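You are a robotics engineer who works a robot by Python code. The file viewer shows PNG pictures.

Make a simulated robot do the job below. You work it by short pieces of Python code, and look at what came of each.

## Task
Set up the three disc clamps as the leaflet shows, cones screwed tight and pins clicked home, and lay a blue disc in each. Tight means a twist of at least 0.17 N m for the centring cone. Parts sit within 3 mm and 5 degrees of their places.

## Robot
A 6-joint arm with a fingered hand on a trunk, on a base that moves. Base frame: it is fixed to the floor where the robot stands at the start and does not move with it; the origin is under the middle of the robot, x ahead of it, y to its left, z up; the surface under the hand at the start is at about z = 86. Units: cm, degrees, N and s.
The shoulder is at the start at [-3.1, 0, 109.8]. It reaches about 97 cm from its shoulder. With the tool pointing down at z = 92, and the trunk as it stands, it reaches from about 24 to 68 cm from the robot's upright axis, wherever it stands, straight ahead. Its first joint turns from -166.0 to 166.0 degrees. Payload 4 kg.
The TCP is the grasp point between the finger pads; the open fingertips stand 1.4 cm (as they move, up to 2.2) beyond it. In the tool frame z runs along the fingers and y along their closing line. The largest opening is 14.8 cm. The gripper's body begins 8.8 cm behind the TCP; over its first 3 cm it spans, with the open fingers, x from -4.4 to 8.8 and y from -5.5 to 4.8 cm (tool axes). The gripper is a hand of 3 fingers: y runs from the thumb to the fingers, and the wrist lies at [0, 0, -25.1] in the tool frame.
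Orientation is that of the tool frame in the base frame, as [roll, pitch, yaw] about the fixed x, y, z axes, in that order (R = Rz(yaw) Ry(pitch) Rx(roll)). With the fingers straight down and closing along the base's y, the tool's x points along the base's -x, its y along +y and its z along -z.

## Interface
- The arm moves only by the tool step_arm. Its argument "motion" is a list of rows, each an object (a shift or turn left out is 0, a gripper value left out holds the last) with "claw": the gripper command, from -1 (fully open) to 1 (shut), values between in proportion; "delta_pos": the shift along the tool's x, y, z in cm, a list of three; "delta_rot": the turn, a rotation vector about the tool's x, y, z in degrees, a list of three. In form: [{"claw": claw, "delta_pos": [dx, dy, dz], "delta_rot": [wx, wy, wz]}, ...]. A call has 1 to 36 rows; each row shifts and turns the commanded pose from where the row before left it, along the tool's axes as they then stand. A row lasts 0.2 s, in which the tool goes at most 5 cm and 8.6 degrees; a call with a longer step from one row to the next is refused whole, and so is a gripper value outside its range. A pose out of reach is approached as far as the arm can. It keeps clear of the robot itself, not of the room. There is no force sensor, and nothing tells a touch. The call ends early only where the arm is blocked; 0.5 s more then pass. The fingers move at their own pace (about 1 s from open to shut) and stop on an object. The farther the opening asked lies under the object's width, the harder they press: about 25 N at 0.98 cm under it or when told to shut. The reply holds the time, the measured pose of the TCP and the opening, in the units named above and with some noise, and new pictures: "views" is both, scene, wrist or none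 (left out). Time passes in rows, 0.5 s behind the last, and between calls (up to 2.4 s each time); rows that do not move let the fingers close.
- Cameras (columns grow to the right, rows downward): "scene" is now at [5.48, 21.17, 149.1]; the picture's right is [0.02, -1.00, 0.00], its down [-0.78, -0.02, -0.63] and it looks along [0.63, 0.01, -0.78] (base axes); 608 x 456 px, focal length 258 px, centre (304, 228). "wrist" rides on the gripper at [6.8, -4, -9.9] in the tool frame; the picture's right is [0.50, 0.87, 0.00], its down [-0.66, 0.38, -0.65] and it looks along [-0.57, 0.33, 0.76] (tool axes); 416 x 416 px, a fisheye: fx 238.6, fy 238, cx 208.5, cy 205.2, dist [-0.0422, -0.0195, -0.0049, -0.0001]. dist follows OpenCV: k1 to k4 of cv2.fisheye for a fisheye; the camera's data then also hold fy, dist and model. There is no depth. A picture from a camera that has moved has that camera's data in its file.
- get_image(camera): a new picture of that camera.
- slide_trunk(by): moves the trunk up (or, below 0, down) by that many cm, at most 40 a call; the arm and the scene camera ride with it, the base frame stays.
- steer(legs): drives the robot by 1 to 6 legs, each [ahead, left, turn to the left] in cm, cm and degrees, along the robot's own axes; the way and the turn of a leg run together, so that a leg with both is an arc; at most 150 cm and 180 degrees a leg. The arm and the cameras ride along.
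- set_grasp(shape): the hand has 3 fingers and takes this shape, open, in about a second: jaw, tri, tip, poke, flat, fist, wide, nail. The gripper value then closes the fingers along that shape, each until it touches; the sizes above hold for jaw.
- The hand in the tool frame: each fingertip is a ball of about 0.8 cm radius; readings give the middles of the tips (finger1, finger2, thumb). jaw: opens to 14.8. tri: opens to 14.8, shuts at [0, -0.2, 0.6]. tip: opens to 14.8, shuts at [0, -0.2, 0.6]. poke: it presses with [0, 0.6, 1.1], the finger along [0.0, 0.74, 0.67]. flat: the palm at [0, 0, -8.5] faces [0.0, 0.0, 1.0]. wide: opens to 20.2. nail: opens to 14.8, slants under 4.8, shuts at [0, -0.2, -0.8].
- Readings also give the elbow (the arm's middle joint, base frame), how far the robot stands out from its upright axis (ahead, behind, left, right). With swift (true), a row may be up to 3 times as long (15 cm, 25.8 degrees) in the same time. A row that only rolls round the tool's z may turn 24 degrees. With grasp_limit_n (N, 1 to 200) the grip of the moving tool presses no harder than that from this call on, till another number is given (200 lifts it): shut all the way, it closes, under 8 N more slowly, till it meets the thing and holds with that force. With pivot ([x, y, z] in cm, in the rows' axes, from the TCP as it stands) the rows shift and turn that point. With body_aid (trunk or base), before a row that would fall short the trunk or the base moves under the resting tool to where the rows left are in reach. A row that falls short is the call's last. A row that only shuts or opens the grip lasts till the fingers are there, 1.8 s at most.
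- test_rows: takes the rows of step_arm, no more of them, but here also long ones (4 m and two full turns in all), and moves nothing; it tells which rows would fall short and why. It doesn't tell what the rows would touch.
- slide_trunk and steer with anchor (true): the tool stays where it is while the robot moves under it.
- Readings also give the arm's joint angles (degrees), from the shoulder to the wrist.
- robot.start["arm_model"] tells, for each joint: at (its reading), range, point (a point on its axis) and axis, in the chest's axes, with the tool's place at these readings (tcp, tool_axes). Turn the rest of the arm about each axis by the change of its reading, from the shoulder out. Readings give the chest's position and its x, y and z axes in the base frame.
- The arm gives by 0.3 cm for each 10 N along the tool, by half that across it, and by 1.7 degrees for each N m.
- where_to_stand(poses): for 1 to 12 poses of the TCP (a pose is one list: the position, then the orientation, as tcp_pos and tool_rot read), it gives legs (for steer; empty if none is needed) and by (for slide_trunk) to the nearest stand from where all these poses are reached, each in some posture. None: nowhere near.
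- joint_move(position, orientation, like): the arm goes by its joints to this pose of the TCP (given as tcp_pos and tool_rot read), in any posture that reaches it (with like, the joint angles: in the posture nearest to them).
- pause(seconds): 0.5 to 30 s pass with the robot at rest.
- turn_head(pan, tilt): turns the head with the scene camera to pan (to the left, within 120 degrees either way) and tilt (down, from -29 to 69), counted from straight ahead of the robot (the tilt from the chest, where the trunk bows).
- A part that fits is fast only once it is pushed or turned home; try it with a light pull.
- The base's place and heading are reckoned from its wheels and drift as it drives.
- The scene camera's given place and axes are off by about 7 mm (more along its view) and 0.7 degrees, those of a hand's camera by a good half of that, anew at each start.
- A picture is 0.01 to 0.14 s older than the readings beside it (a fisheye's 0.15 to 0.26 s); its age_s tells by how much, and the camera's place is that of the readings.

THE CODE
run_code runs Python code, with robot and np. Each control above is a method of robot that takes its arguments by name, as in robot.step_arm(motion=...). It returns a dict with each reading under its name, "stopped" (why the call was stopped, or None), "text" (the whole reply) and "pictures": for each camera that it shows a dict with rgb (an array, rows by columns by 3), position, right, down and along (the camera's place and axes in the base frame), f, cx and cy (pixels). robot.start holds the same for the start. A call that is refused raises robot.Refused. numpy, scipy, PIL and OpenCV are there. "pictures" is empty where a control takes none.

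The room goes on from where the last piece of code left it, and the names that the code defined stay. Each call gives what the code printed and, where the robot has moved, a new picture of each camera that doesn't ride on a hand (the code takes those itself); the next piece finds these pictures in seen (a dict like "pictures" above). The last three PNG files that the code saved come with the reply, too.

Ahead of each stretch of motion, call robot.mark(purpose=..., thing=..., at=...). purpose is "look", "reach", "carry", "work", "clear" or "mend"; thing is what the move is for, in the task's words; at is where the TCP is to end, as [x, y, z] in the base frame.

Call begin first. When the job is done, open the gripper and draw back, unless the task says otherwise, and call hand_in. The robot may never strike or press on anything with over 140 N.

Request:
begin()

```text
The code runs in /workdir/runs/start0.
clock: 0.0
tcp_pos: [41.1, 9.7, 113.67]
tool_rot: [-180.0, 0.0, -180.0]
opening: 14.8
shape: jaw
fingertips: [[7.01, 4.08, 0.55], [-7.12, 4.16, 0.6], [-0.03, -8.19, 0.6]]
joint angles: [-13.9, 2.9, 0.0, 96.5, -2.2, 72.0, -75.6]
elbow: [8.24, 1.63, 145.6]
trunk travel left (down, up): [-25.0, 6.7]
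robot x, y, heading: [-0.33, 0.23, 0.2]
stands out: [49.4, 29.3, 33.3, 26.0]
chest position: [-6.03, 0.09, 110.38]
chest axes: [[0.988, 0.0, -0.1541], [0.0, 1.0, 0.0], [0.1541, 0.0, 0.988]]
head pan, tilt: [1.2, 51.1]
at 0 s; pictures: scene
```

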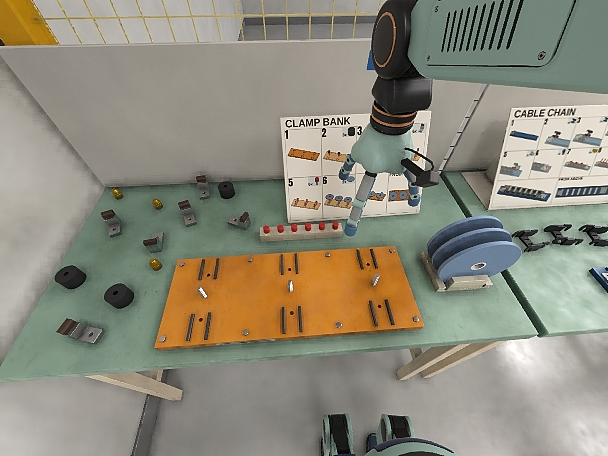

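```python
from PIL import Image
import cv2
print(robot.start.keys())
print(robot.start['arm_model'])
p=robot.start['pictures']['scene']
print({k:v for k,v in p.items() if k!='rgb'})
def crop(rgb,box,s,name):
    x0,y0,x1,y1=box
    im=Image.fromarray(rgb[y0:y1,x0:x1]).resize(((x1-x0)*s,(y1-y0)*s),Image.LANCZOS)
    im.save(name)
crop(p['rgb'],(270,100,440,250),7,'a.png')
crop(p['rgb'],(40,160,280,360),5,'b.png')
r=robot.get_image(camera='wrist')
print(r['text'])
w=r['pictures']['wrist']
print({k:v for k,v in w.items() if k!='rgb'})
crop(w['rgb'],(0,0,416,416),2,'c.png')
```

```text
dict_keys(['stopped', 'text', 'clock', 'tcp_pos', 'tool_rot', 'opening', 'shape', 'fingertips', 'joint angles', 'elbow', 'trunk travel left (down, up)', 'robot x, y, heading', 'stands out', 'chest position', 'chest axes', 'head pan, tilt', 'pictures', 'arm_model'])
{'at': [-13.9, 2.87, 0.0, 96.52, -2.24, 71.99, -75.56], 'range': [[-164.0, 164.0], [-84.0, 118.0], [0.0, 0.0], [2.0, 147.0], [-164.0, 164.0], [-115.0, 115.0], [-172.0, 172.0]], 'point': [[3.0, 0.0, -16.75], [3.0, 0.0, 0.0], [3.55, 0.14, 11.22], [8.51, 1.36, 37.2], [19.7, 4.13, 39.15], [42.21, 9.7, 35.31], [43.29, 9.7, 28.4]], 'axis': [[0.0, 0.0, -1.0], [-0.2402, 0.9707, 0.0], [0.0, 0.0, 0.0], [-0.2402, 0.9707, 0.0], [0.9577, 0.237, -0.1632], [-0.2462, 0.9685, -0.0385], [0.1545, 0.0, -0.988]], 'slides': [False, False, False, False, False, False, False], 'tcp': [46.08, 9.7, 10.55], 'tool_axes': [[-0.988, 0.0001, -0.1545], [0.0001, 1.0, 0.0], [0.1545, 0.0, -0.988]]}
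{'position': array([  5.48,  21.17, 149.1 ]), 'right': array([ 0.0216, -0.9998,  0.    ]), 'down': array([-0.778 , -0.0168, -0.628 ]), 'along': array([ 0.6279,  0.0135, -0.7782]), 'f': 258.5, 'cx': 304.0, 'cy': 228.0, 'age_s': 0.047}
taken
{'position': array([ 34.3 ,   5.66, 123.46]), 'right': array([-4.998e-01,  8.661e-01,  1.000e-04]), 'down': array([0.6557, 0.3783, 0.6534]), 'along': array([ 0.5658,  0.3267, -0.7571]), 'f': 238.6, 'cx': 208.5, 'cy': 205.2, 'fy': 238.0, 'dist': array([-0.0422, -0.0195, -0.0049, -0.0001]), 'model': 'fisheye', 'age_s': 0.233}
at 0 s; pictures: a.png, b.png, c.png
```

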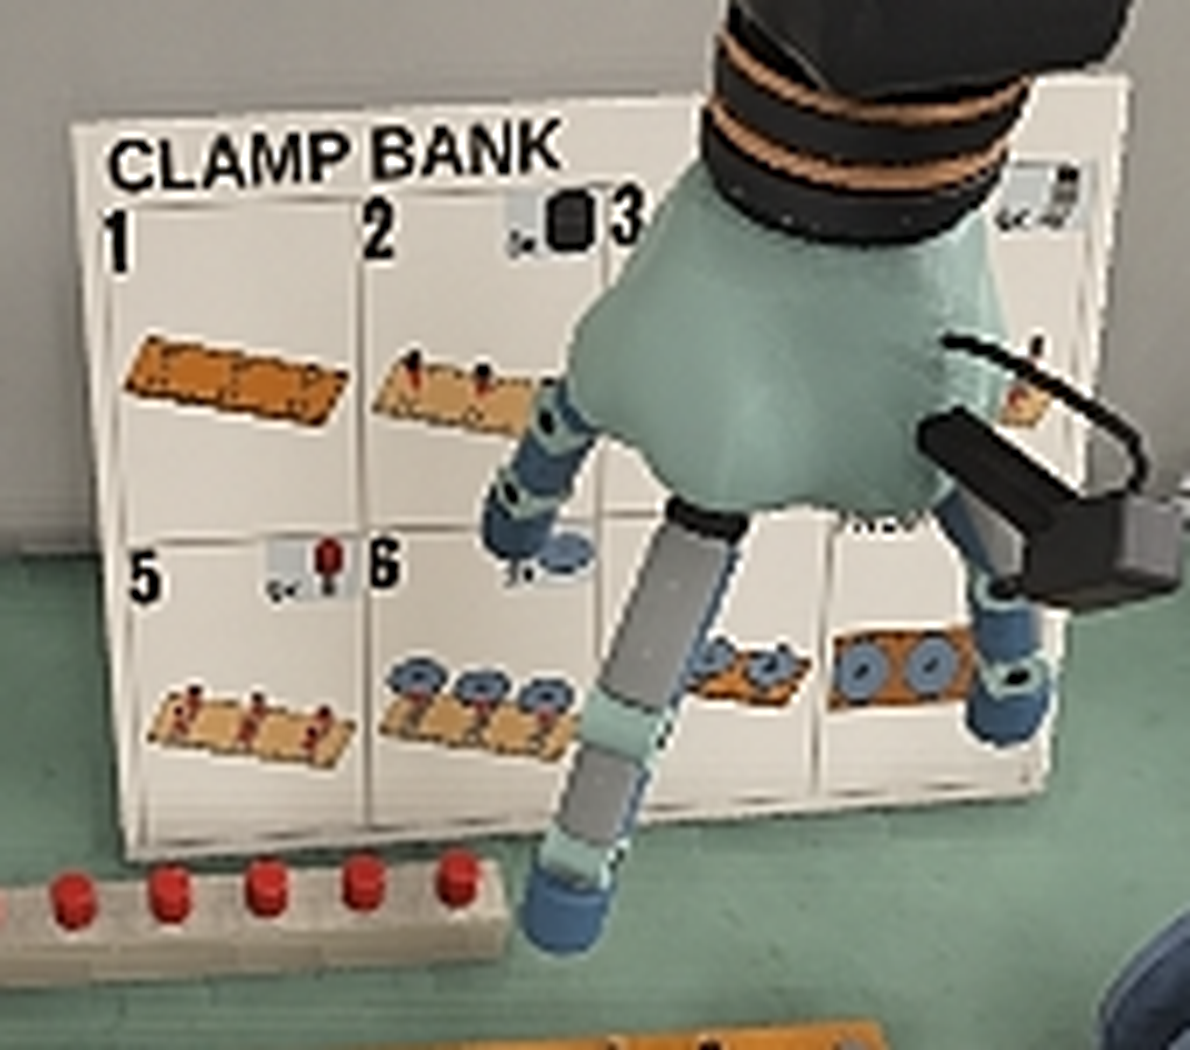

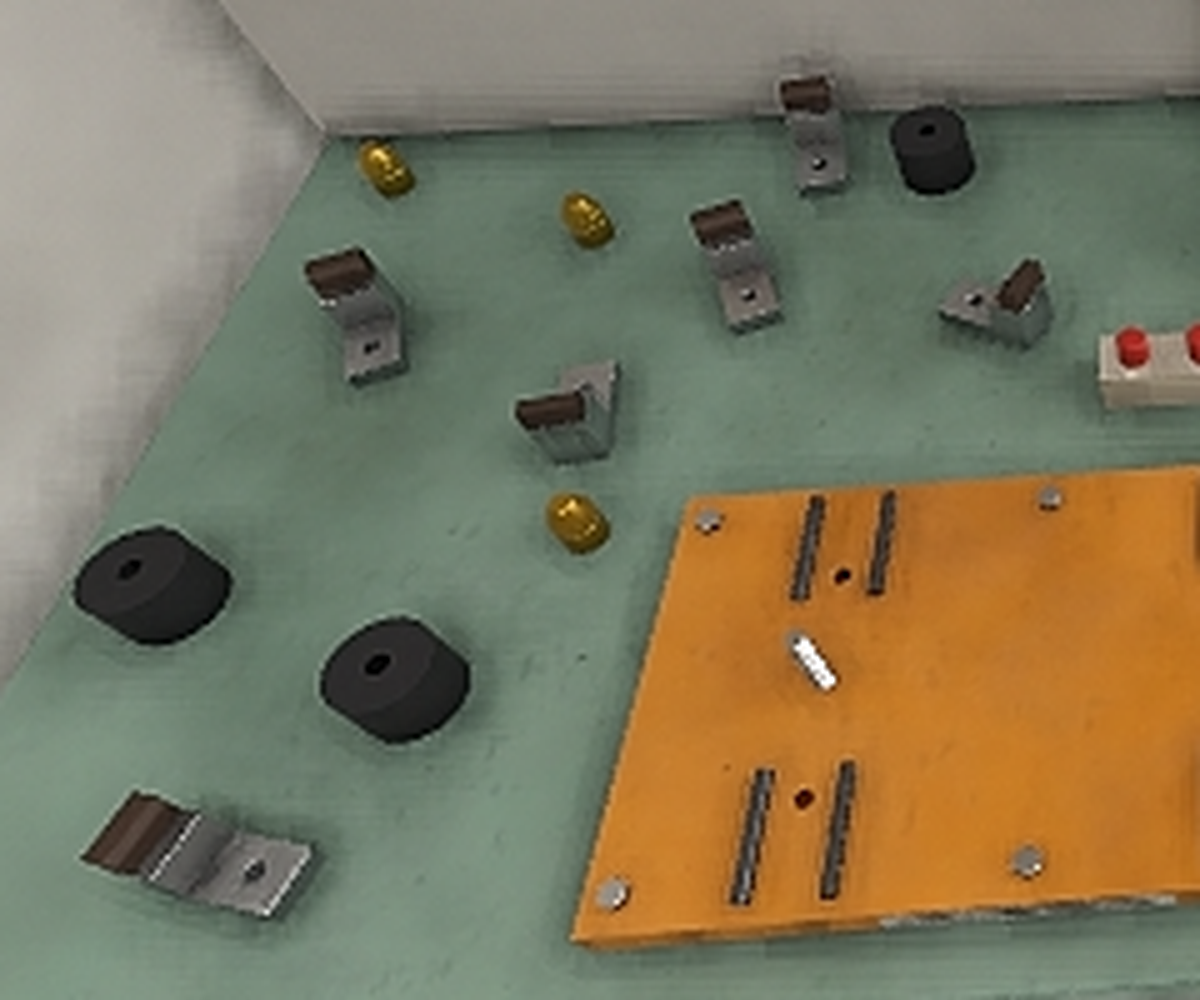

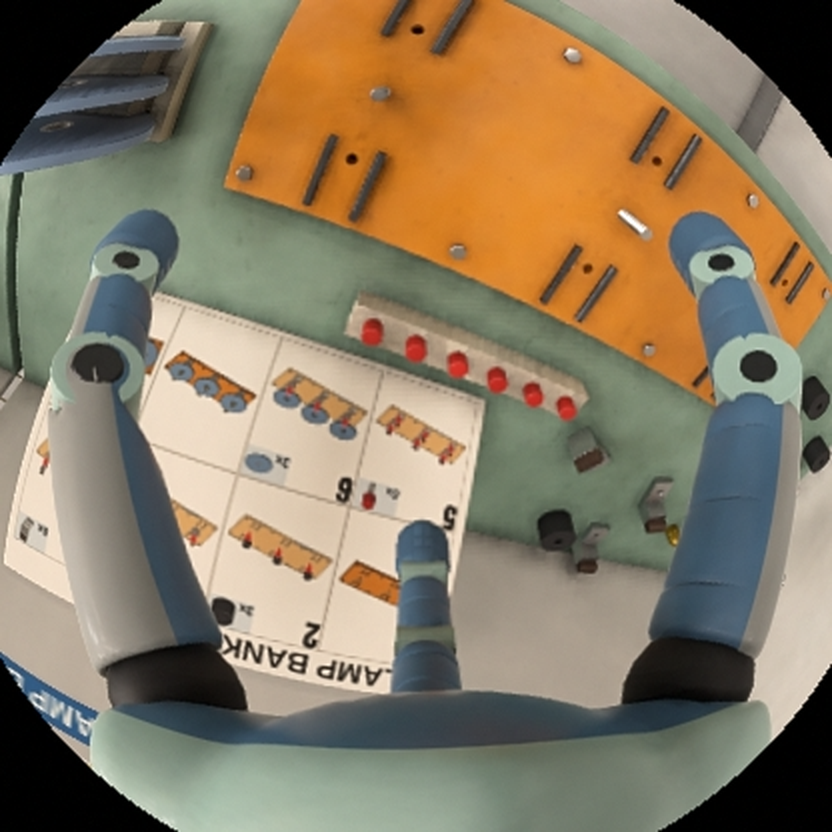

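```python
from scipy.spatial.transform import Rotation as Rot
from scipy.optimize import least_squares
np.set_printoptions(precision=2,suppress=True,linewidth=150)
def camR(p): 
    R=np.array([p['right'],p['down'],p['along']],float).T
    u,s,vt=np.linalg.svd(R); return u@vt
def ray_c(p,uv):
    u,v=uv
    if p.get('model')=='fisheye':
        x=(u-p['cx'])/p['f']; y=(v-p['cy'])/p['fy']; td=np.hypot(x,y); k=p['dist']; t=td
        for i in range(20):
            fv=t*(1+k[0]*t**2+k[1]*t**4+k[2]*t**6+k[3]*t**8)-td
            t-=fv/(1+3*k[0]*t**2+5*k[1]*t**4+7*k[2]*t**6+9*k[3]*t**8)
        s=np.sin(t)/max(td,1e-9)
        return np.array([x*s,y*s,np.cos(t)])
    d=np.array([(u-p['cx'])/p['f'],(v-p['cy'])/p['f'],1.]); return d/np.linalg.norm(d)
def ray(p,uv): return camR(p)@ray_c(p,uv)
def proj(p,X):
    X=np.asarray(X,float)
    c=(X-p['position'])@camR(p)
    if p.get('model')=='fisheye':
        r=np.hypot(c[...,0],c[...,1]); t=np.arctan2(r,c[...,2]); k=p['dist']
        td=t*(1+k[0]*t**2+k[1]*t**4+k[2]*t**6+k[3]*t**8); s=td/np.maximum(r,1e-9)
        return np.stack([p['cx']+p['f']*c[...,0]*s,p['cy']+p['fy']*c[...,1]*s],-1)
    return np.stack([p['cx']+p['f']*c[...,0]/c[...,2],p['cy']+p['f']*c[...,1]/c[...,2]],-1)
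def hit(p,uv,z):
    d=ray(p,uv); return p['position']+d*(z-p['position'][2])/d[2]
def tri(obs):
    A=np.zeros((3,3));b=np.zeros(3)
    for p,uv in obs:
        d=ray(p,uv);M=np.eye(3)-np.outer(d,d);A+=M;b+=M@p['position']
    X=np.linalg.solve(A,b)
    return X,[np.round(proj(p,X)-np.array(uv),1) for p,uv in obs]
def avg(cam,n=6):
    ps=[robot.get_image(camera=cam)['pictures'][cam] for i in range(n)]
    q=dict(ps[0]); q['rgb']=np.mean([a['rgb'].astype(float) for a in ps],0).round().astype(np.uint8)
    for k in ('position','right','down','along'): q[k]=np.mean([a[k] for a in ps],0)
    return q
from PIL import ImageDraw
def gcrop(p,box,s,name,pts=None,step=10,gamma=1.0):
    x0,y0,x1,y1=box
    a=p['rgb'][y0:y1,x0:x1]
    if gamma!=1: a=(255*(a/255.)**gamma).astype(np.uint8)
    im=Image.fromarray(a).resize(((x1-x0)*s,(y1-y0)*s),Image.BICUBIC)
    d=ImageDraw.Draw(im)
    for x in range((x0+step-1)//step*step,x1,step):
        X=(x-x0+.5)*s; d.line([X,0,X,8],fill=(255,255,0)); d.text((X+2,8),str(x),fill=(255,255,0))
    for y in range((y0+step-1)//step*step,y1,step):
        Y=(y-y0+.5)*s; d.line([0,Y,8,Y],fill=(255,255,0)); d.text((10,Y-5),str(y),fill=(255,255,0))
    if pts is not None:
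        for u,v in np.array(pts).reshape(-1,2):
            X=(u-x0+.5)*s;Y=(v-y0+.5)*s; d.ellipse([X-1.5,Y-1.5,X+1.5,Y+1.5],fill=(0,255,255))
    if name: im.save(name)
    return im
S0=avg('scene',10); W0=avg('wrist',10)
print(robot.get_image(camera='scene').keys())
gcrop(S0,(145,215,305,360),7,'a.png')
gcrop(S0,(270,205,530,345),5,'b.png')
gcrop(W0,(100,0,416,230),4,'c.png',step=20)
```

```text
dict_keys(['stopped', 'text', 'taken', 'pictures'])
at 0 s; pictures: a.png, b.png, c.png
```

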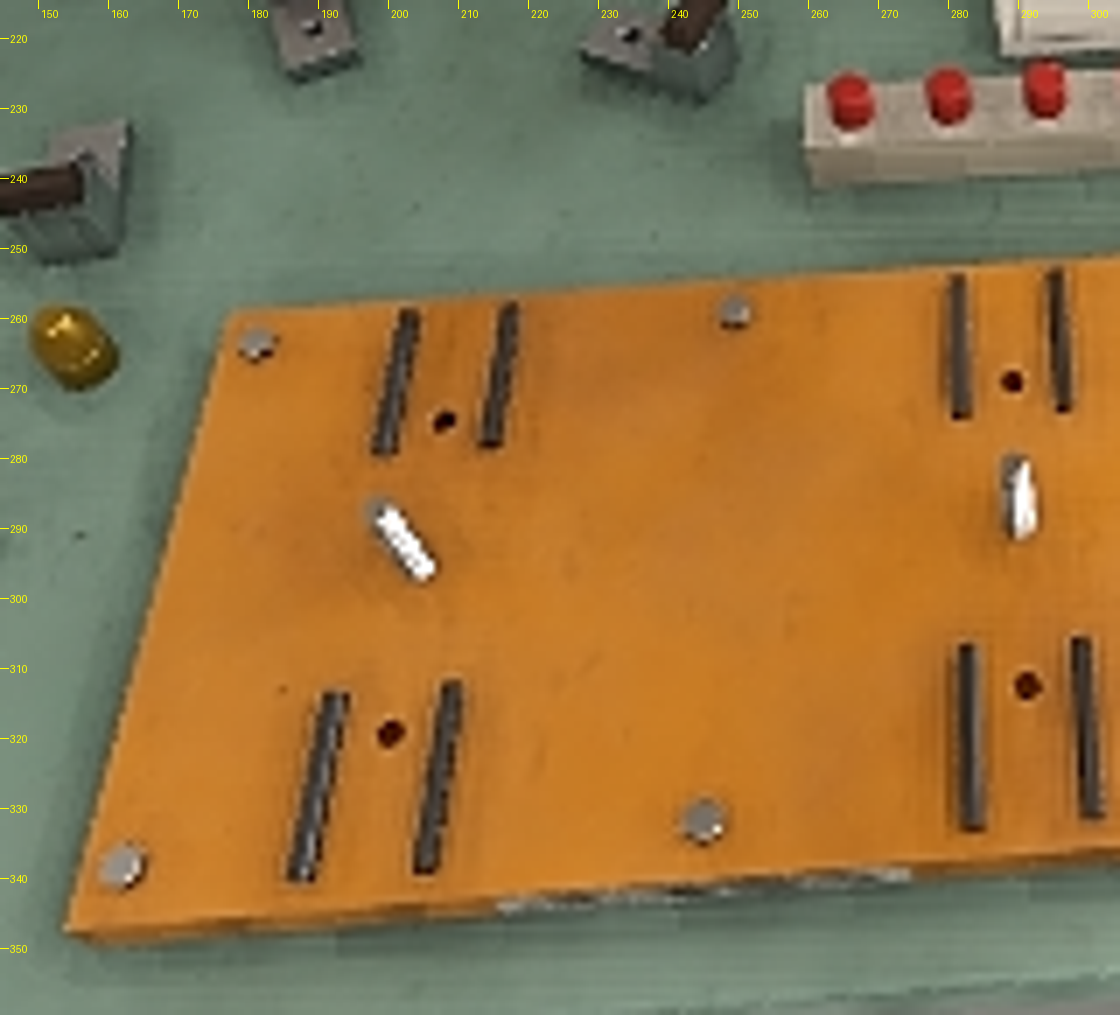

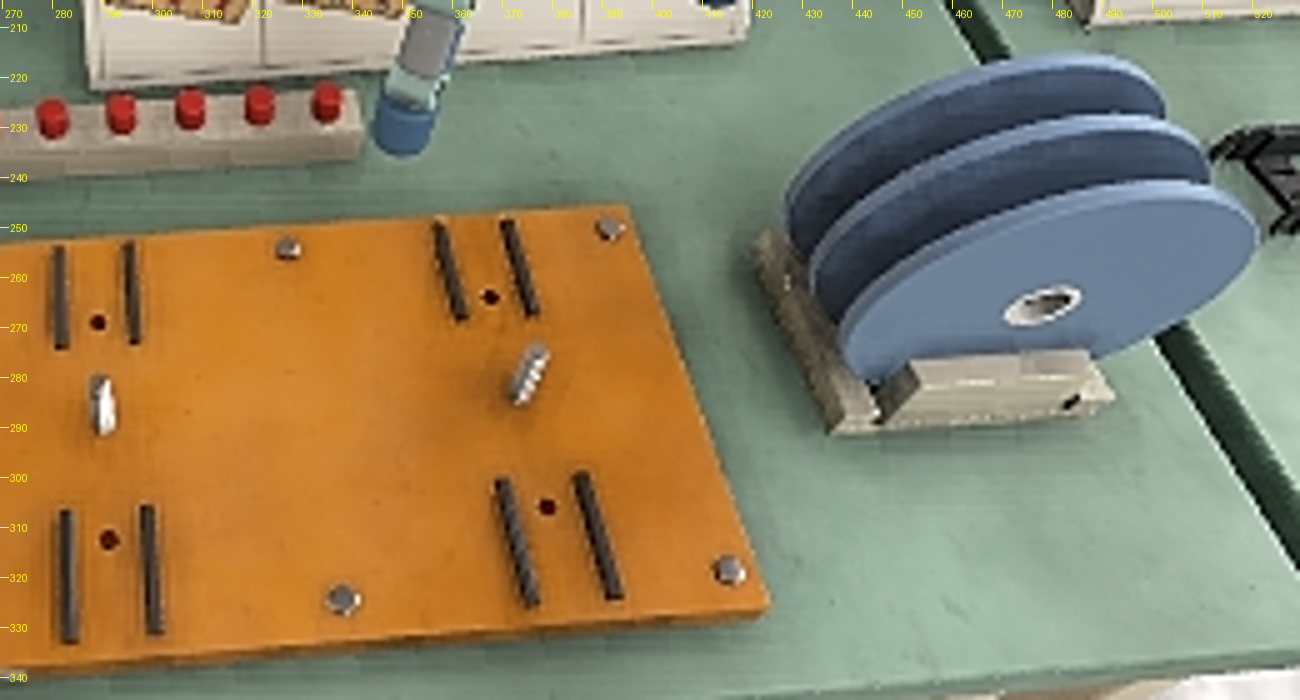

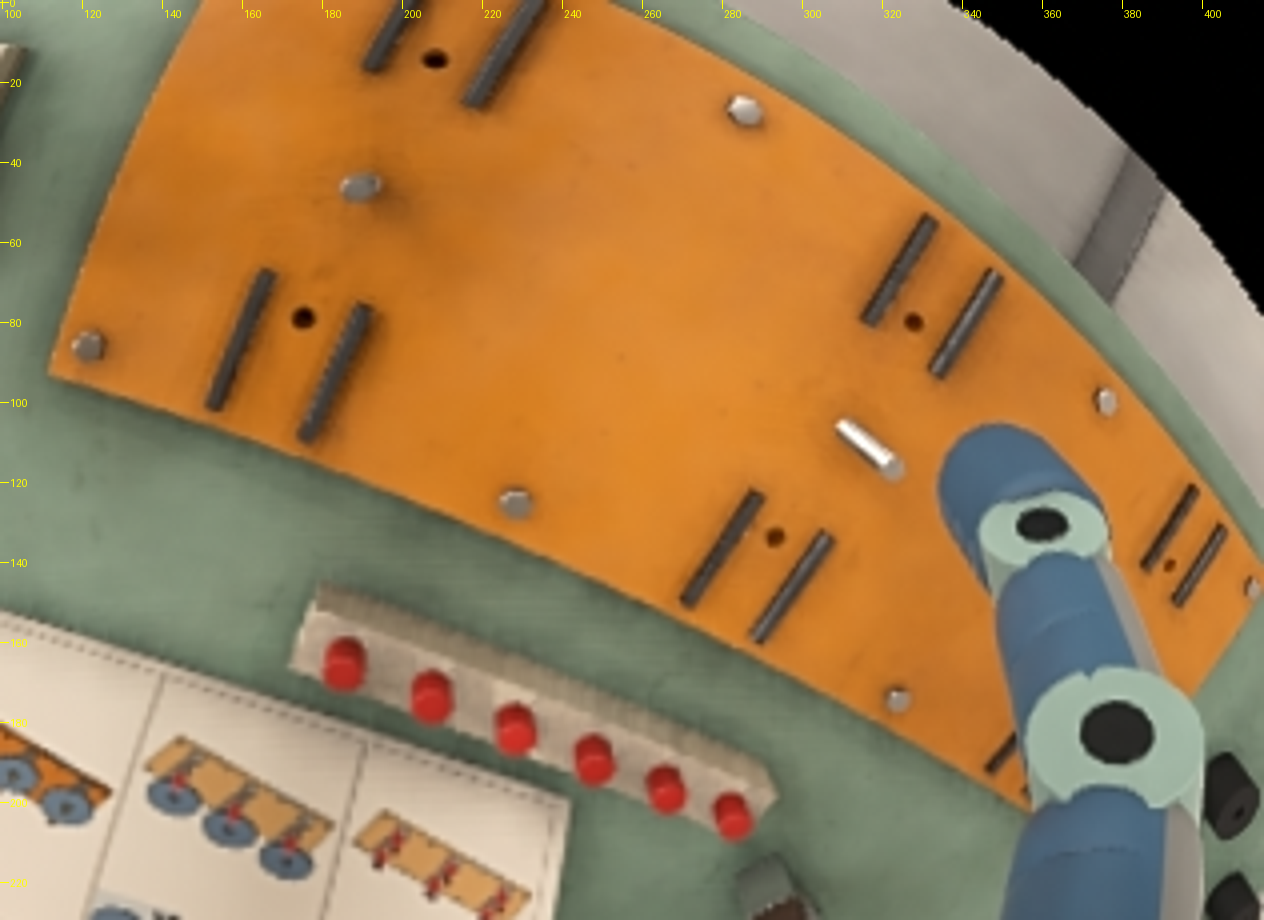

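```python
def blob(p,uv,r=4,mode='dark',ch=0):
    u,v=int(round(uv[0])),int(round(uv[1]))
    a=p['rgb'][v-r:v+r+1,u-r:u+r+1].astype(float)
    g=a[...,ch]
    bg=np.median(np.r_[g[0],g[-1],g[:,0],g[:,-1]])
    wgt=np.clip((bg-g) if mode=='dark' else (g-bg),0,None); wgt[wgt<0.25*wgt.max()]=0
    yy,xx=np.mgrid[v-r:v+r+1,u-r:u+r+1]
    return np.array([(wgt*xx).sum(),(wgt*yy).sum()])/wgt.sum()
hs={'Rn':((379,306),(208,14)),'Rf':((367.5,264),(175,79)),'Mn':((291,312),(328,80)),'Mf':((289,269),(293,134)),'Ln':((200,319),(391.5,141))}
for k,(a,b) in hs.items():
    a=blob(S0,a,3);b=blob(W0,b,4 if k!='Ln' else 2)
    print(k,a,b,tri([(S0,a),(W0,b)]))
print('Lf',blob(S0,(208,274),3))
for k,(a,b) in {'scr1':((391.5,250),(121.5,86)),'scr2':((327,254),(228.5,125)),'scr3':((249,259),(324,174)),'scr4':((338,324.5),(285.5,27)),'scr5':((245,331.5),(376,99.5)),
  'studRtop':((377,274.5),(188,46.5)),'studMtop':((289.5,280.5),(322.5,116.5)),'pin6':((334.7,223),(185,168)),'pin1':((265.5,227),(283,206)),'corner':((395,245.5),(111.5,93))}.items():
    print(k,tri([(S0,a),(W0,b)]))
gcrop(S0,(45,165,265,355),6,'a.png')
```

```text
Rn [379.01 305.97] [208.27  14.45] (array([30.55,  3.48, 88.36]), [array([0.1, 0. ]), array([0.1, 0.1])])
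Rf [367.66 264.04] [175.45  78.99] (array([41.9 ,  4.68, 88.85]), [array([0.5, 0.3]), array([0.6, 0.9])])
Mn [291.31 312.54] [327.87  79.94] (array([28.56, 24.57, 87.7 ]), [array([0.7, 0.7]), array([0.4, 1.3])])
Mf [289.15 269.07] [293.27 133.87] (array([40.33, 25.74, 87.76]), [array([0.7, 1. ]), array([0.3, 1.8])])
Ln [200.37 319.36] [391.74 140.68] (array([26.53, 46.22, 87.18]), [array([0.7, 1.1]), array([0.1, 1.4])])
Lf [208.   274.77]
scr1 (array([45.83, -2.13, 90.05]), [array([0.5, 0.2]), array([0.6, 0.6])])
scr2 (array([44.8 , 15.41, 88.64]), [array([0.8, 1. ]), array([0.5, 2.1])])
scr3 (array([43.17, 37.05, 87.65]), [array([0.7, 1.5]), array([0. , 2.3])])
scr4 (array([25.86, 13.61, 88.26]), [array([0.4, 0.3]), array([0.4, 0.6])])
scr5 (array([23.79, 34.94, 87.87]), [array([0.7, 1. ]), array([0.3, 1.4])])
studRtop (array([36.27,  4.07, 93.44]), [array([0.6, 0.2]), array([0.7, 0.8])])
studMtop (array([34.48, 25.1 , 92.54]), [array([0.8, 1. ]), array([0.4, 2. ])])
pin6 (array([54.54, 12.91, 90.24]), [array([0.8, 1.4]), array([0.3, 2.8])])
pin1 (array([53.05, 33.42, 89.56]), [array([0.5, 1.6]), array([-0.2,  2.5])])
corner (array([47.45, -3.32, 89.99]), [array([0.1, 0. ]), array([0.1, 0.1])])
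at 0 s; pictures: a.png
```

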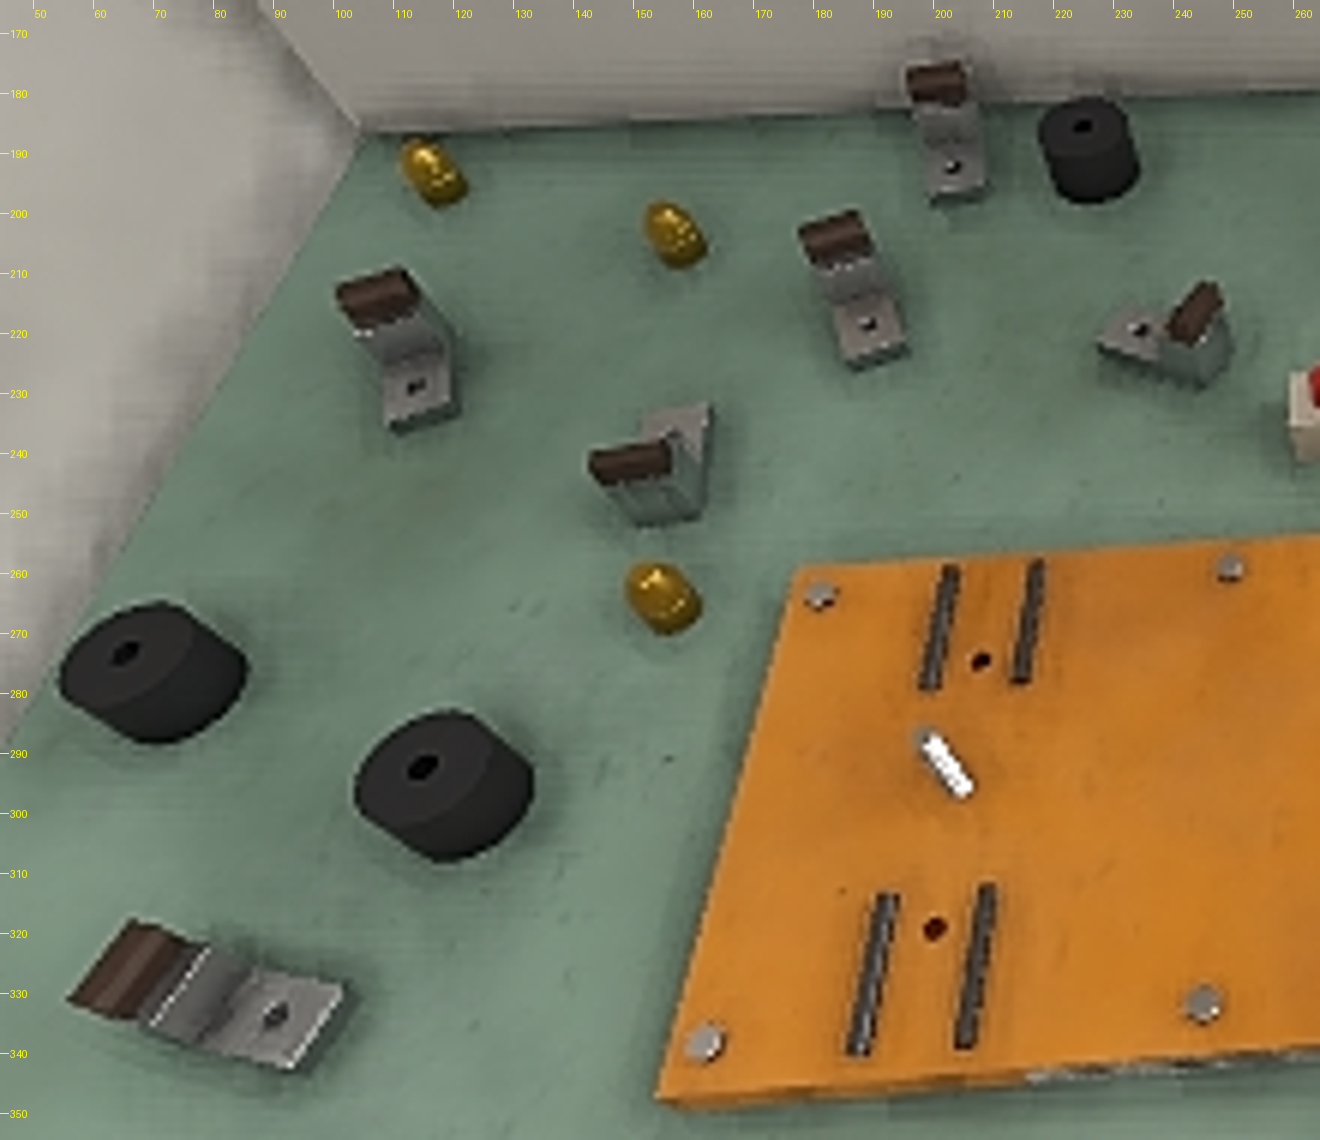

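```python
def adj(p,x):
    # x: translation (cam axes), rotvec (deg, cam axes)
    q=dict(p);R=camR(p);q['position']=p['position']+R@x[:3]
    R2=R@Rot.from_rotvec(np.radians(x[3:6])).as_matrix()
    q['right'],q['down'],q['along']=R2.T
    return q
ob={k:(blob(S0,a,3),blob(W0,b,4 if k!='Ln' else 2)) for k,(a,b) in hs.items()}
ob2={'scr1':((391.5,250),(121.5,86)),'scr2':((327,254),(228.5,125)),'scr3':((249,259),(324,174)),'scr4':((338,324.5),(285.5,27)),'scr5':((245,331.5),(376,99.5))}
def res(x):
    S=adj(S0,x[:6]);W=adj(W0,x[6:12]);r=[]
    for k,(a,b) in ob.items(): r+=list((proj(S,hit(W,b,x[12]))-a)/0.2)
    for k,(a,b) in ob2.items(): r+=list((proj(S,hit(W,b,x[12]+x[13]))-a)/0.5)
    r+=list(x[:3]/[.4,.4,.7])+list(x[3:6]/.45)+list(x[6:9]/.25)+list(x[9:12]/.25)+[(x[13]-.3)/.1]
    return r
s=least_squares(res,np.r_[np.zeros(12),87.5,.3]);print(s.x,np.round(s.fun,1))
xs=s.x[:6];xw=s.x[6:12];zp=s.x[12]
S=adj(S0,xs);W=adj(W0,xw)
for k,(a,b) in ob.items(): print(k,hit(W,b,zp))
print('Lf',hit(S,(208,274.8),zp))
zt=zp-1.2
for k,uv,h in [('sp1',(115,292.3),3.2),('sp2',(65.5,273.3),3.2),('sp3',(225,185.3),3.2),('c1',(155,264),1.4),('c2',(157,203.5),1.4),('c3',(117,193),1.4),
  ('j1',(90.5,333.7),.8),('j2',(113.7,228.7),.8),('j3',(156.5,237),.8),('j4',(189,218.5),.8),('j5',(203,192),.8),('j6',(234.5,219.3),.8),
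  ('wallL',(104.5,186.3),0),('wallR',(264,179.7),0),('edgeL',(0,381),0),('edgeR',(535,337),0),('rack',(435.5,291),0),('rack',(492,285),0),('rack',(420,256),0),('leafL',(288,222.5),0),('leafR',(419,212.5),0)]:
    print(k,hit(S,uv,zt+h))
```

```text
[-0.24  0.35  0.54 -0.24  0.23 -0.01 -0.11  0.1  -0.1  -0.15  0.1  -0.01 87.2   0.34] [-0.9 -0.4  0.5 -0.3 -0.2  0.3 -0.3 -0.2  0.3 -0.2  0.9  0.1  0.3  0.5  1.   0.4  0.1  0.  -0.5  1.1 -0.6  0.9  0.8 -0.5  0.5 -0.  -0.5  0.4 -0.4
 -0.6  0.4 -0.   0.4]
Rn [30.54  3.37 87.2 ]
Rf [42.34  4.49 87.2 ]
Mn [28.43 24.71 87.2 ]
Mf [40.31 25.9  87.2 ]
Ln [26.38 46.09 87.2 ]
Lf [38.13 47.26 87.2 ]
sp1 [31.83 67.89 89.2 ]
sp2 [36.73 83.03 89.2 ]
sp3 [70.84 49.16 89.2 ]
c1 [40.98 62.37 87.4 ]
c2 [63.58 70.33 87.4 ]
c3 [68.16 85.65 87.4 ]
j1 [22.73 70.56 86.8 ]
j2 [53.33 79.97 86.8 ]
j3 [50.5  65.82 86.8 ]
j4 [57.9  58.35 86.8 ]
j5 [69.93 57.11 86.8 ]
j6 [57.89 44.01 86.8 ]
wallL [72.87 93.13 86.  ]
wallR [77.68 37.14 86.  ]
edgeL [13.12 84.99 86.  ]
edgeR [ 24.3  -32.04  86.  ]
rack [ 35.33 -12.34  86.  ]
rack [ 37.34 -27.77  86.  ]
rack [ 46.01 -11.11  86.  ]
leafL [57.62 27.24 86.  ]
leafR [ 62.79 -15.15  86.  ]
at 0 s; pictures: none, as the robot has not moved
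```

```python
for poses in ([[68.2,85.7,88,180,0,180],[70.8,49.2,88,180,0,180],[36.4,3.9,93,180,0,180],[32.3,46.7,93,180,0,180],[31.8,67.9,88,180,0,180],[36.7,83,88,180,0,180]],
   [[68.2,85.7,88,180,0,180],[72.5,57.5,90,180,0,180],[45.4,4.8,91,180,0,180],[23.5,45.8,91,180,0,180],[22.5,74,90,180,0,180],[36.7,83,88,180,0,180]],
   [[72.5,57.5,90,180,0,180],[45.4,4.8,91,180,0,180],[23.5,45.8,91,180,0,180],[22.5,74,90,180,0,180],[55.5,81,90,180,0,180]]):
    r=robot.where_to_stand(poses=poses); print(r['text'])
ps=[robot.get_image(camera='wrist')['pictures']['wrist'] for i in range(5)]
for q in ps: print(q['position'],np.round(q['along']*100,2),q['age_s'])
gcrop(S0,(60,340,520,456),3,'a.png')
gcrop(S0,(330,0,608,245),4,'b.png')
```

```text
legs: [[22.5, 45.0, 0.0], [0.0, 0.0, 90.0]]
by: -20.0
legs: None
by: None
legs: [[30.0, 30.0, 0.0], [0.0, 0.0, 60.0]]
by: -20.0
[ 34.3    5.66 123.46] [ 56.58  32.67 -75.71] 0.233
[ 34.3    5.66 123.46] [ 56.58  32.67 -75.71] 0.233
[ 34.3    5.66 123.46] [ 56.58  32.67 -75.71] 0.233
[ 34.3    5.66 123.46] [ 56.58  32.67 -75.71] 0.233
[ 34.3    5.66 123.46] [ 56.58  32.67 -75.71] 0.233
at 0 s; pictures: scene, a.png, b.png
```

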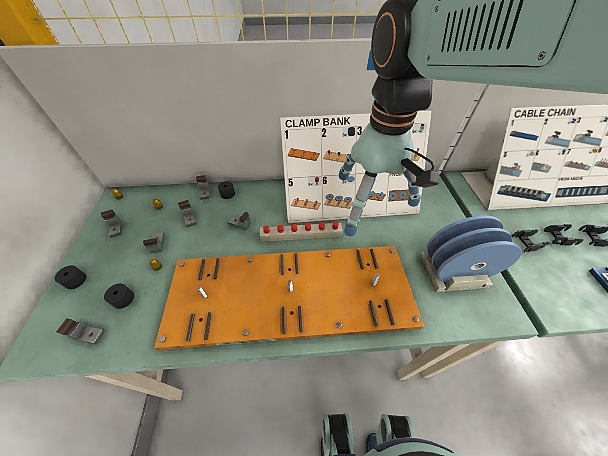

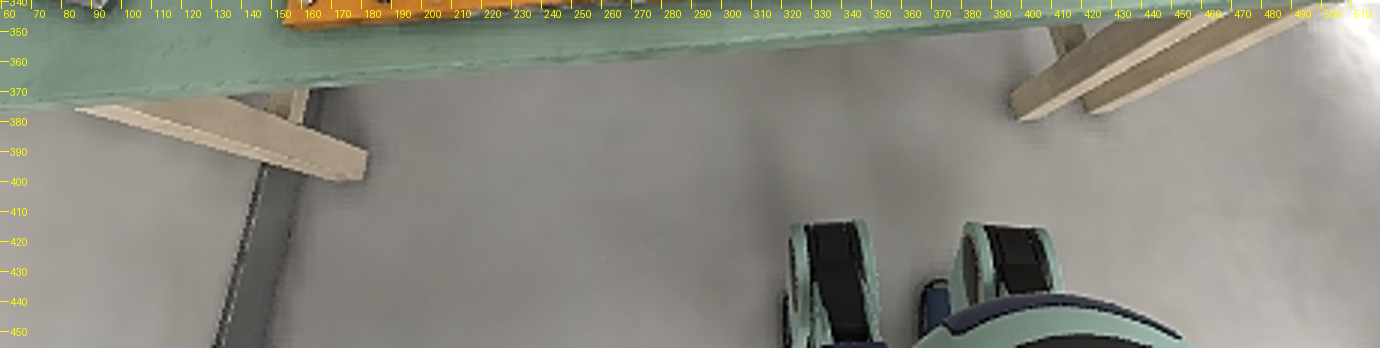

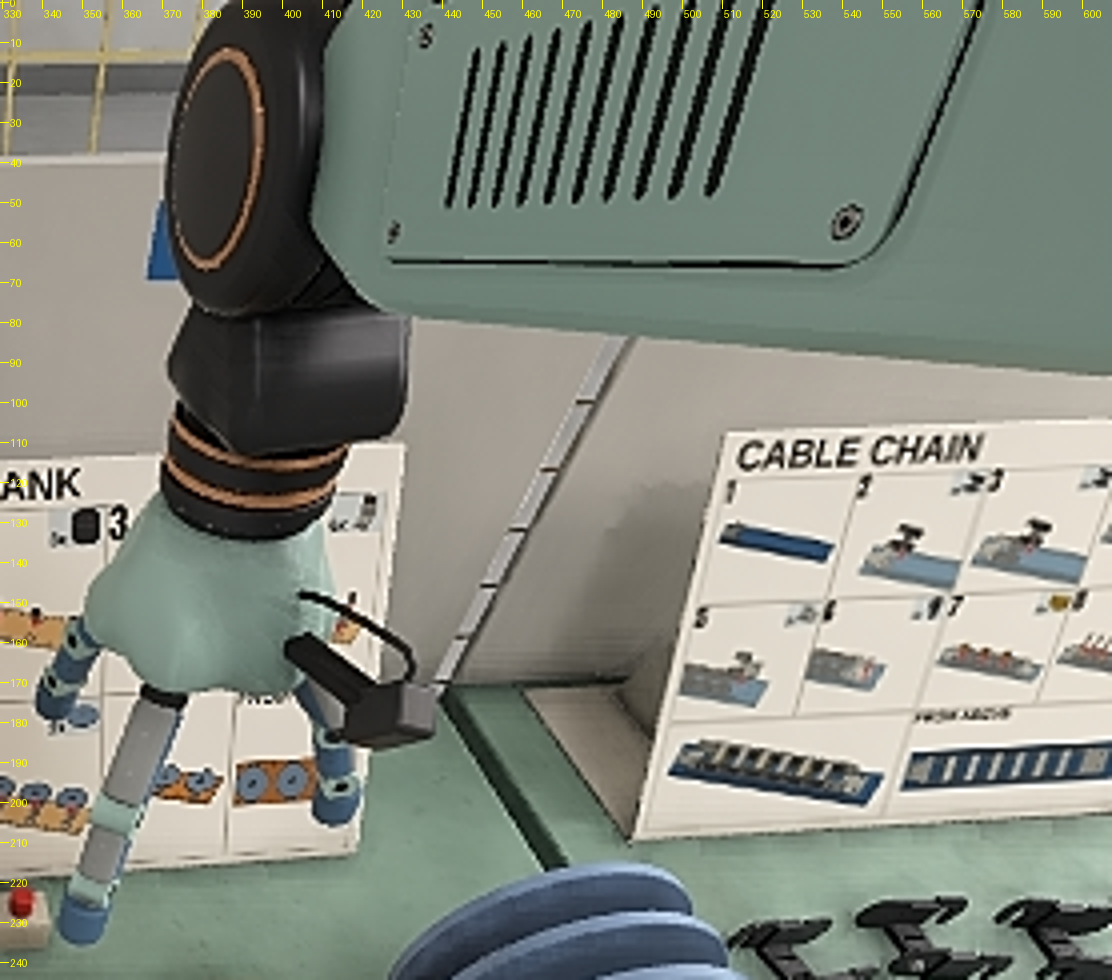

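```python
AM=robot.start['arm_model']
Q0=np.array(AM['at']);PT=np.array(AM['point']);AX=np.array(AM['axis']);RG=np.array(AM['range'])
def orth(R):
    u,s,vt=np.linalg.svd(R); return u@vt
T0=np.array(AM['tcp']);R0=orth(np.array(AM['tool_axes']).T)
def fk(q,chest,pts=False):
    R=np.eye(3);t=np.zeros(3);P=[]
    for i in range(7):
        P.append(R@PT[i]+t)
        if i==2: continue
        a=AX[i]/np.linalg.norm(AX[i]);Ri=Rot.from_rotvec(a*np.radians(q[i]-Q0[i])).as_matrix()
        t=t+R@(PT[i]-Ri@PT[i]);R=R@Ri
    cp,cR=chest
    if pts: return [cp+cR@p for p in P]
    return cp+cR@(R@T0+t),cR@R@R0
JI=[0,1,3,4,5,6]
def ik(p,R,chest,q0):
    def f(x):
        q=np.zeros(7);q[JI]=x;pp,RR=fk(q,chest)
        return np.r_[pp-p,np.degrees(Rot.from_matrix(RR@R.T).as_rotvec())*.4]
    s=least_squares(f,np.clip(np.array(q0)[JI],RG[JI,0]+1e-3,RG[JI,1]-1e-3),bounds=(RG[JI,0],RG[JI,1]),xtol=1e-6,ftol=1e-6)
    q=np.zeros(7);q[JI]=s.x;return q,np.linalg.norm(s.fun)
def Rz(a): return Rot.from_euler('z',a,degrees=True).as_matrix()
def Rx(a): return Rot.from_euler('x',a,degrees=True).as_matrix()
def Ry(a): return Rot.from_euler('y',a,degrees=True).as_matrix()
RD=np.diag([-1.,1,-1])
def down(yaw,tilt=0,tdir=0):
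    # yaw: turn about base z from the start orientation; tilt: fingers point toward azimuth tdir
    return Rz(tdir)@Ry(-tilt)@Rz(-tdir)@Rz(yaw)@RD
CH0=(np.array(robot.start['chest position']),orth(np.array(robot.start['chest axes']).T))
def chest_at(x,y,h=0): return (Rz(h)@(CH0[0]-[-.33,.23,0])+[x,y,0],Rz(h)@CH0[1])
tg={'sp1':(31.8,67.9,88),'sp2':(36.7,83,88),'sp3':(70.8,49.2,88),'c2':(63.6,70.3,88),'c3':(68.2,85.7,88),'R':(36.4,3.9,93),'L':(32.3,46.7,93),'Lhi':(32.3,46.7,99),
 'j1':(22.5,74,90),'j2':(55.5,81,90),'j5':(72.5,57.5,90),'Ln':(23.5,45.8,91),'Lnhi':(23.5,45.8,95),'Rf':(45.4,4.8,91)}
for st in [(4,54,0),(6,55,0),(7,57,0),(3,52,0)]:
    print(st)
    for k,p in tg.items():
        ch=chest_at(*st);az=np.degrees(np.arctan2(p[1]-st[1],p[0]-st[0]))
        for tilt in (0,4,8,12,16,20):
            q0=Q0.copy();q0[0]=-az
            q,e=ik(np.array(p),down(0,tilt,az),ch,q0)
            if e<0.05 and q[3]>22: break
        print('  ',k,tilt,q,round(e,2))
```

```text
(4, 54, 0)
   sp1 0 [-25.32  12.83   0.   136.66  -9.8   22.78 -55.9 ] 0.0
   sp2 0 [-40.17  25.6    0.   113.32 -10.06  34.7  -41.88] 0.0
   sp3 0 [  3.9   57.88   0.    43.11   0.64  70.16 -94.07] 0.0
   c2 0 [-15.06  47.03   0.    65.99  -2.7   58.44 -73.7 ] 0.0
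   c3 8 [-25.83  61.89   0.    36.99  -4.09  65.16 -63.25] 0.0
   R 0 [  56.18   41.28    0.     75.47    8.63   58.58 -150.39] 0.0
   L 0 [  13.68    2.6     0.    138.24    4.1    30.61 -107.05] 0.0
   Lhi 0 [  14.1    -5.54    0.    134.69    3.2    42.29 -106.31] 0.0
   j1 0 [-44.94   7.05   0.   143.81 -15.75  23.64 -30.92] 0.0
   j2 0 [-27.21  40.09   0.    77.7   -4.97  54.41 -60.17] 0.0
   j5 0 [ -3.    62.61   0.    30.    -0.47  78.53 -86.94] 0.0
   Ln 20 [  19.34   -1.93    0.    147.      3.99   21.61 -112.45] 8.18
   Lnhi 20 [  20.09  -11.98    0.    147.      3.55   29.66 -112.5 ] 7.2
   Rf 0 [  48.99   50.25    0.     59.57    7.4    64.52 -141.84] 0.0
(6, 55, 0)
   sp1 0 [-25.21  10.85   0.   140.62 -10.64  20.82 -55.1 ] 0.0
   sp2 0 [-40.85  23.5    0.   117.71 -10.81  32.52 -40.35] 0.0
   sp3 0 [  4.88  53.11   0.    52.96   0.83  65.1  -95.17] 0.0
   c2 0 [-14.64  43.5    0.    73.19  -2.74  54.75 -73.95] 0.0
   c3 0 [-25.84  67.62   0.    24.74  -3.92  79.67 -63.72] 0.0
   R 0 [  58.29   41.11    0.     76.34    8.87   58.18 -152.68] 0.0
   L 0 [  16.56    0.79    0.    141.14    5.09   29.67 -110.8 ] 0.0
   Lhi 0 [  17.1    -7.74    0.    137.46    3.89   41.87 -109.81] 0.0
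   j1 20 [-44.54   4.05   0.   147.   -17.18  14.4  -30.14] 6.03
   j2 0 [-27.22  36.96   0.    83.96  -5.19  51.3  -59.81] 0.0
   j5 0 [ -2.24  55.42   0.    44.76  -0.37  70.97 -87.67] 0.0
   Ln 20 [  23.18   -2.37    0.    147.      3.91   23.99 -116.08] 9.14
   Lnhi 20 [  24.14  -12.83    0.    147.      3.65   32.3  -116.47] 8.12
   Rf 0 [  50.89   49.4     0.     61.72    7.68   63.47 -144.  ] 0.0
(7, 57, 0)
   sp1 0 [-22.45   9.19   0.   143.61 -10.27  19.29 -58.09] 0.0
   sp2 0 [-39.63  21.4    0.   121.72 -11.17  30.51 -41.05] 0.0
   sp3 0 [  6.69  51.45   0.    56.43   1.15  63.32 -97.13] 0.0
   c2 0 [-13.02  41.32   0.    77.54  -2.51  52.52 -75.6 ] 0.0
   c3 0 [-24.71  60.     0.    40.34  -3.89  71.63 -64.32] 0.0
   R 0 [  60.06   43.15    0.     72.82    8.88   59.89 -154.24] 0.0
   L 0 [  21.01    0.6     0.    141.71    6.43   29.55 -116.38] 0.0
   Lhi 0 [  21.7    -8.      0.    138.01    4.9    41.85 -115.12] 0.0
   j1 20 [-42.6    2.98   0.   147.   -12.62  17.61 -36.51] 7.42
   j2 0 [-25.85  34.53   0.    88.61  -5.11  48.99 -61.06] 0.0
   j5 0 [ -0.55  52.74   0.    50.21  -0.09  68.19 -89.42] 0.0
   Ln 20 [  28.85   -1.98    0.    147.      5.02   24.01 -122.63] 9.12
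   Lnhi 20 [  30.    -12.42    0.    147.      4.61   32.32 -123.01] 8.11
   Rf 0 [  52.67   51.39    0.     58.15    7.75   65.26 -145.6 ] 0.0
(3, 52, 0)
   sp1 0 [-27.61  14.57   0.   133.47  -9.95  24.41 -53.59] 0.0
   sp2 0 [-41.25  27.81   0.   109.05  -9.76  36.85 -41.26] 0.0
   sp3 0 [  2.2   60.69   0.    37.28   0.35  73.17 -92.27] 0.0
   c2 0 [-16.54  49.77   0.    60.5   -2.87  61.26 -72.26] 0.0
   c3 12 [-26.84  62.35   0.    36.7   -4.28  61.07 -62.17] 0.0
   R 0 [  54.31   39.49    0.     78.48    8.57   57.12 -148.66] 0.0
   L 0 [   9.63    3.15    0.    137.2     2.87   30.93 -101.98] 0.0
   Lhi 0 [   9.93   -4.86    0.    133.7     2.25   42.45 -101.47] 0.0
   j1 0 [-46.28   9.28   0.   140.15 -15.17  25.19 -30.28] 0.0
   j2 0 [-28.45  42.9    0.    72.24  -5.02  57.15 -59.11] 0.0
   j5 4 [ -4.57  60.     0.    35.52  -0.74  71.65 -85.3 ] 0.0
   Ln 20 [  14.17   -1.99    0.    147.      2.93   20.99 -106.44] 7.94
   Lnhi 20 [  14.7   -11.96    0.    147.      2.6    28.99 -106.47] 6.98
   Rf 0 [  47.15   48.55    0.     62.56    7.28   63.02 -140.12] 0.0
at 0 s; pictures: none, as the robot has not moved
```

```python
robot.mark(purpose='reach',thing='black spacers',at=[46.5,64.5,113.7])
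r=robot.steer(legs=[[5.5,54.8,0]])
print(r['text'])
W1=avg('wrist',8);S1=avg('scene',8)
gcrop(W1,(0,0,416,416),3,'a.png',step=20)
```

```text
clock: 5.4
tcp_pos: [46.64, 64.28, 113.72]
tool_rot: [-180.0, 0.0, -180.0]
opening: 14.8
shape: jaw
fingertips: [[7.01, 4.08, 0.55], [-7.12, 4.16, 0.6], [-0.03, -8.19, 0.6]]
joint angles: [-13.9, 2.9, 0.0, 96.5, -2.2, 72.0, -75.6]
elbow: [13.4, 55.83, 145.6]
trunk travel left (down, up): [-25.0, 6.7]
robot x, y, heading: [5.58, 54.94, 0.4]
stands out: [49.4, 29.3, 33.3, 26.0]
chest position: [-0.5, 54.62, 110.32]
chest axes: [[0.988, 0.0, -0.1543], [0.0001, 1.0, 0.0002], [0.1543, -0.0002, 0.988]]
head pan, tilt: [1.2, 51.1]
at 5 s; pictures: scene, a.png
```

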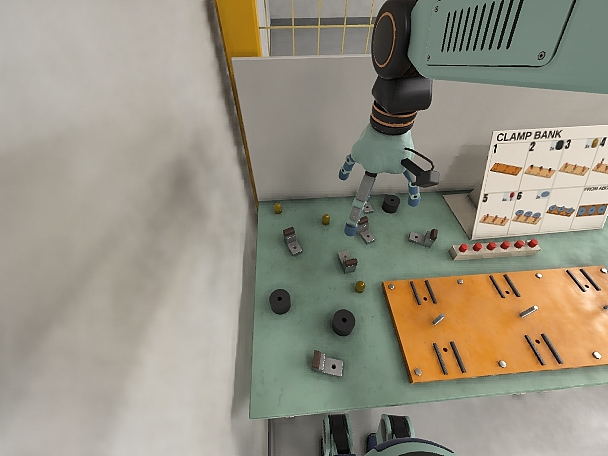

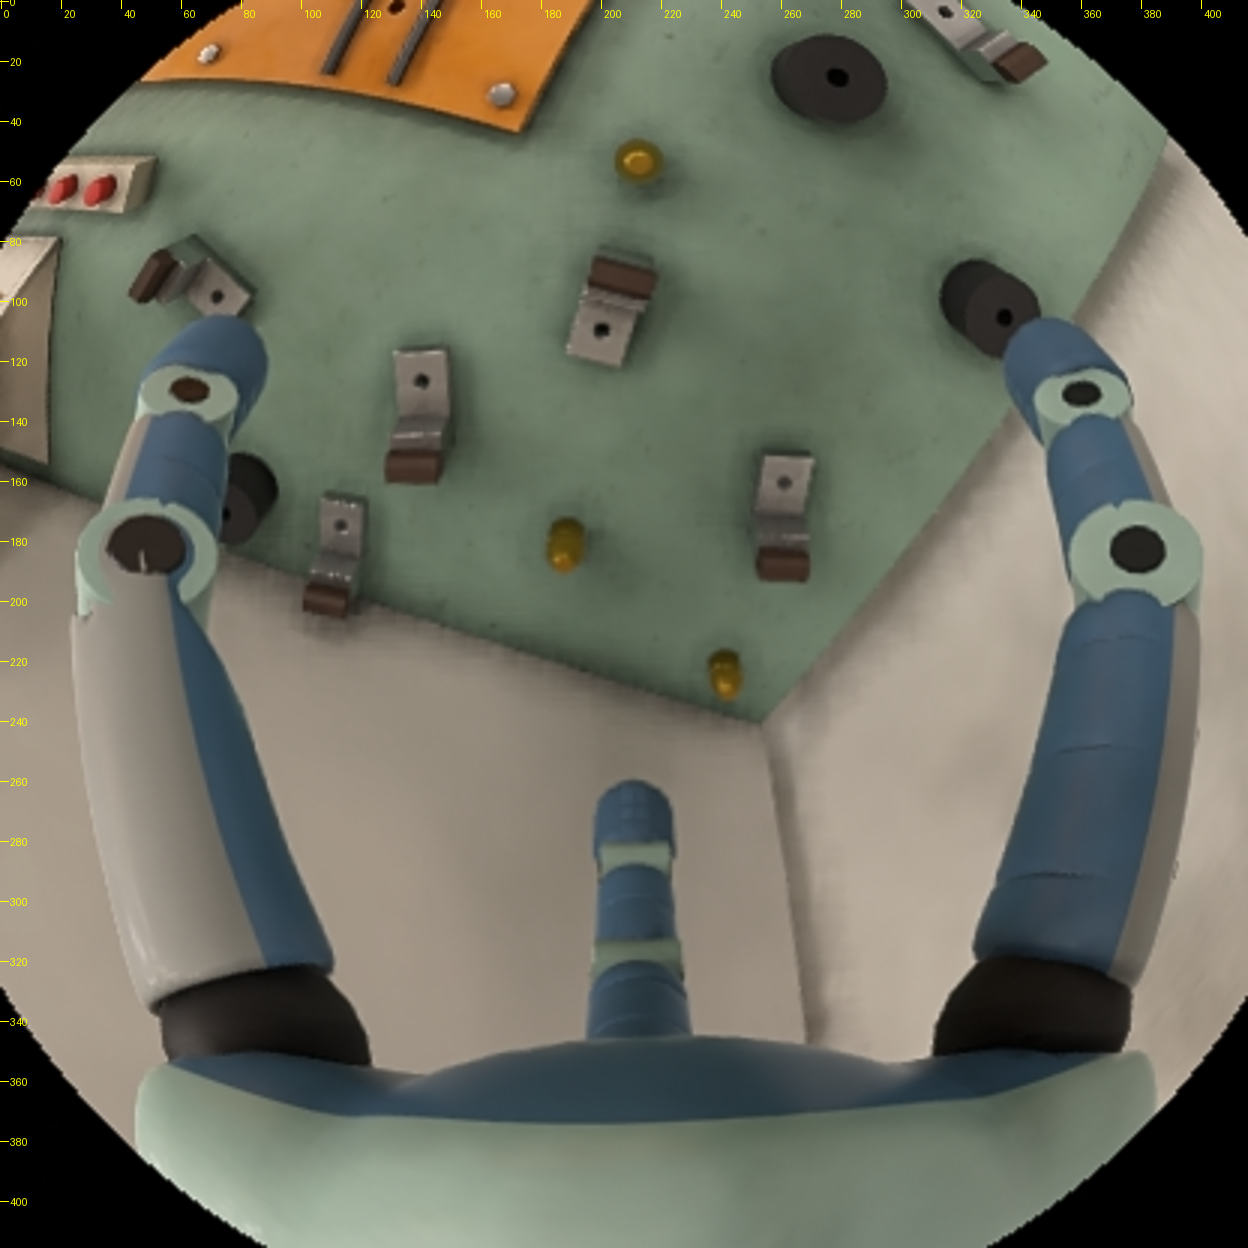

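```python
gcrop(S1,(470,120,608,240),9,'a.png')
gcrop(S1,(260,190,450,385),6,'b.png')
S=adj(S1,xs);W=adj(W1,xw)
print(S1['position'],W1['position'])
for k,uv,h in [('sp1',(278.5,25.3),3.2),('sp2',(334,105),3.2),('sp3',(74.5,170.5),3.2),('c1',(212,53),1.4),('c2',(188,181),1.4),('c3',(241,224),1.4),
  ('j1',(314.5,3.5),.8),('j2',(261,160.5),.8),('j3',(200,109.5),.8),('j4',(140,126.5),.8),('j5',(113,174.7),.8),('j6',(72,98.5),.8),('Lf',(131.5,1.5),1.2),
  ('wallL',(253.5,240),0),('wallR',(120,199.5),0),('wallR',(10,157),0)]:
    print(k,hit(W,uv,zt+h))
```

```text
[ 11.04  75.77 149.11] [ 39.81  60.41 123.54]
sp1 [32.07 67.1  89.2 ]
sp2 [36.87 82.15 89.2 ]
sp3 [71.   48.56 89.2 ]
c1 [41.51 61.89 87.4 ]
c2 [63.83 69.84 87.4 ]
c3 [68.25 85.01 87.4 ]
j1 [22.94 69.73 86.8 ]
j2 [53.49 79.24 86.8 ]
j3 [50.73 65.09 86.8 ]
j4 [58.08 57.56 86.8 ]
j5 [70.05 56.21 86.8 ]
j6 [58.07 43.31 86.8 ]
Lf [38.23 46.18 87.2 ]
wallL [72.41 92.   86.  ]
wallR [76.3  59.39 86.  ]
wallR [78.93 26.87 86.  ]
at 5 s; pictures: a.png, b.png
```

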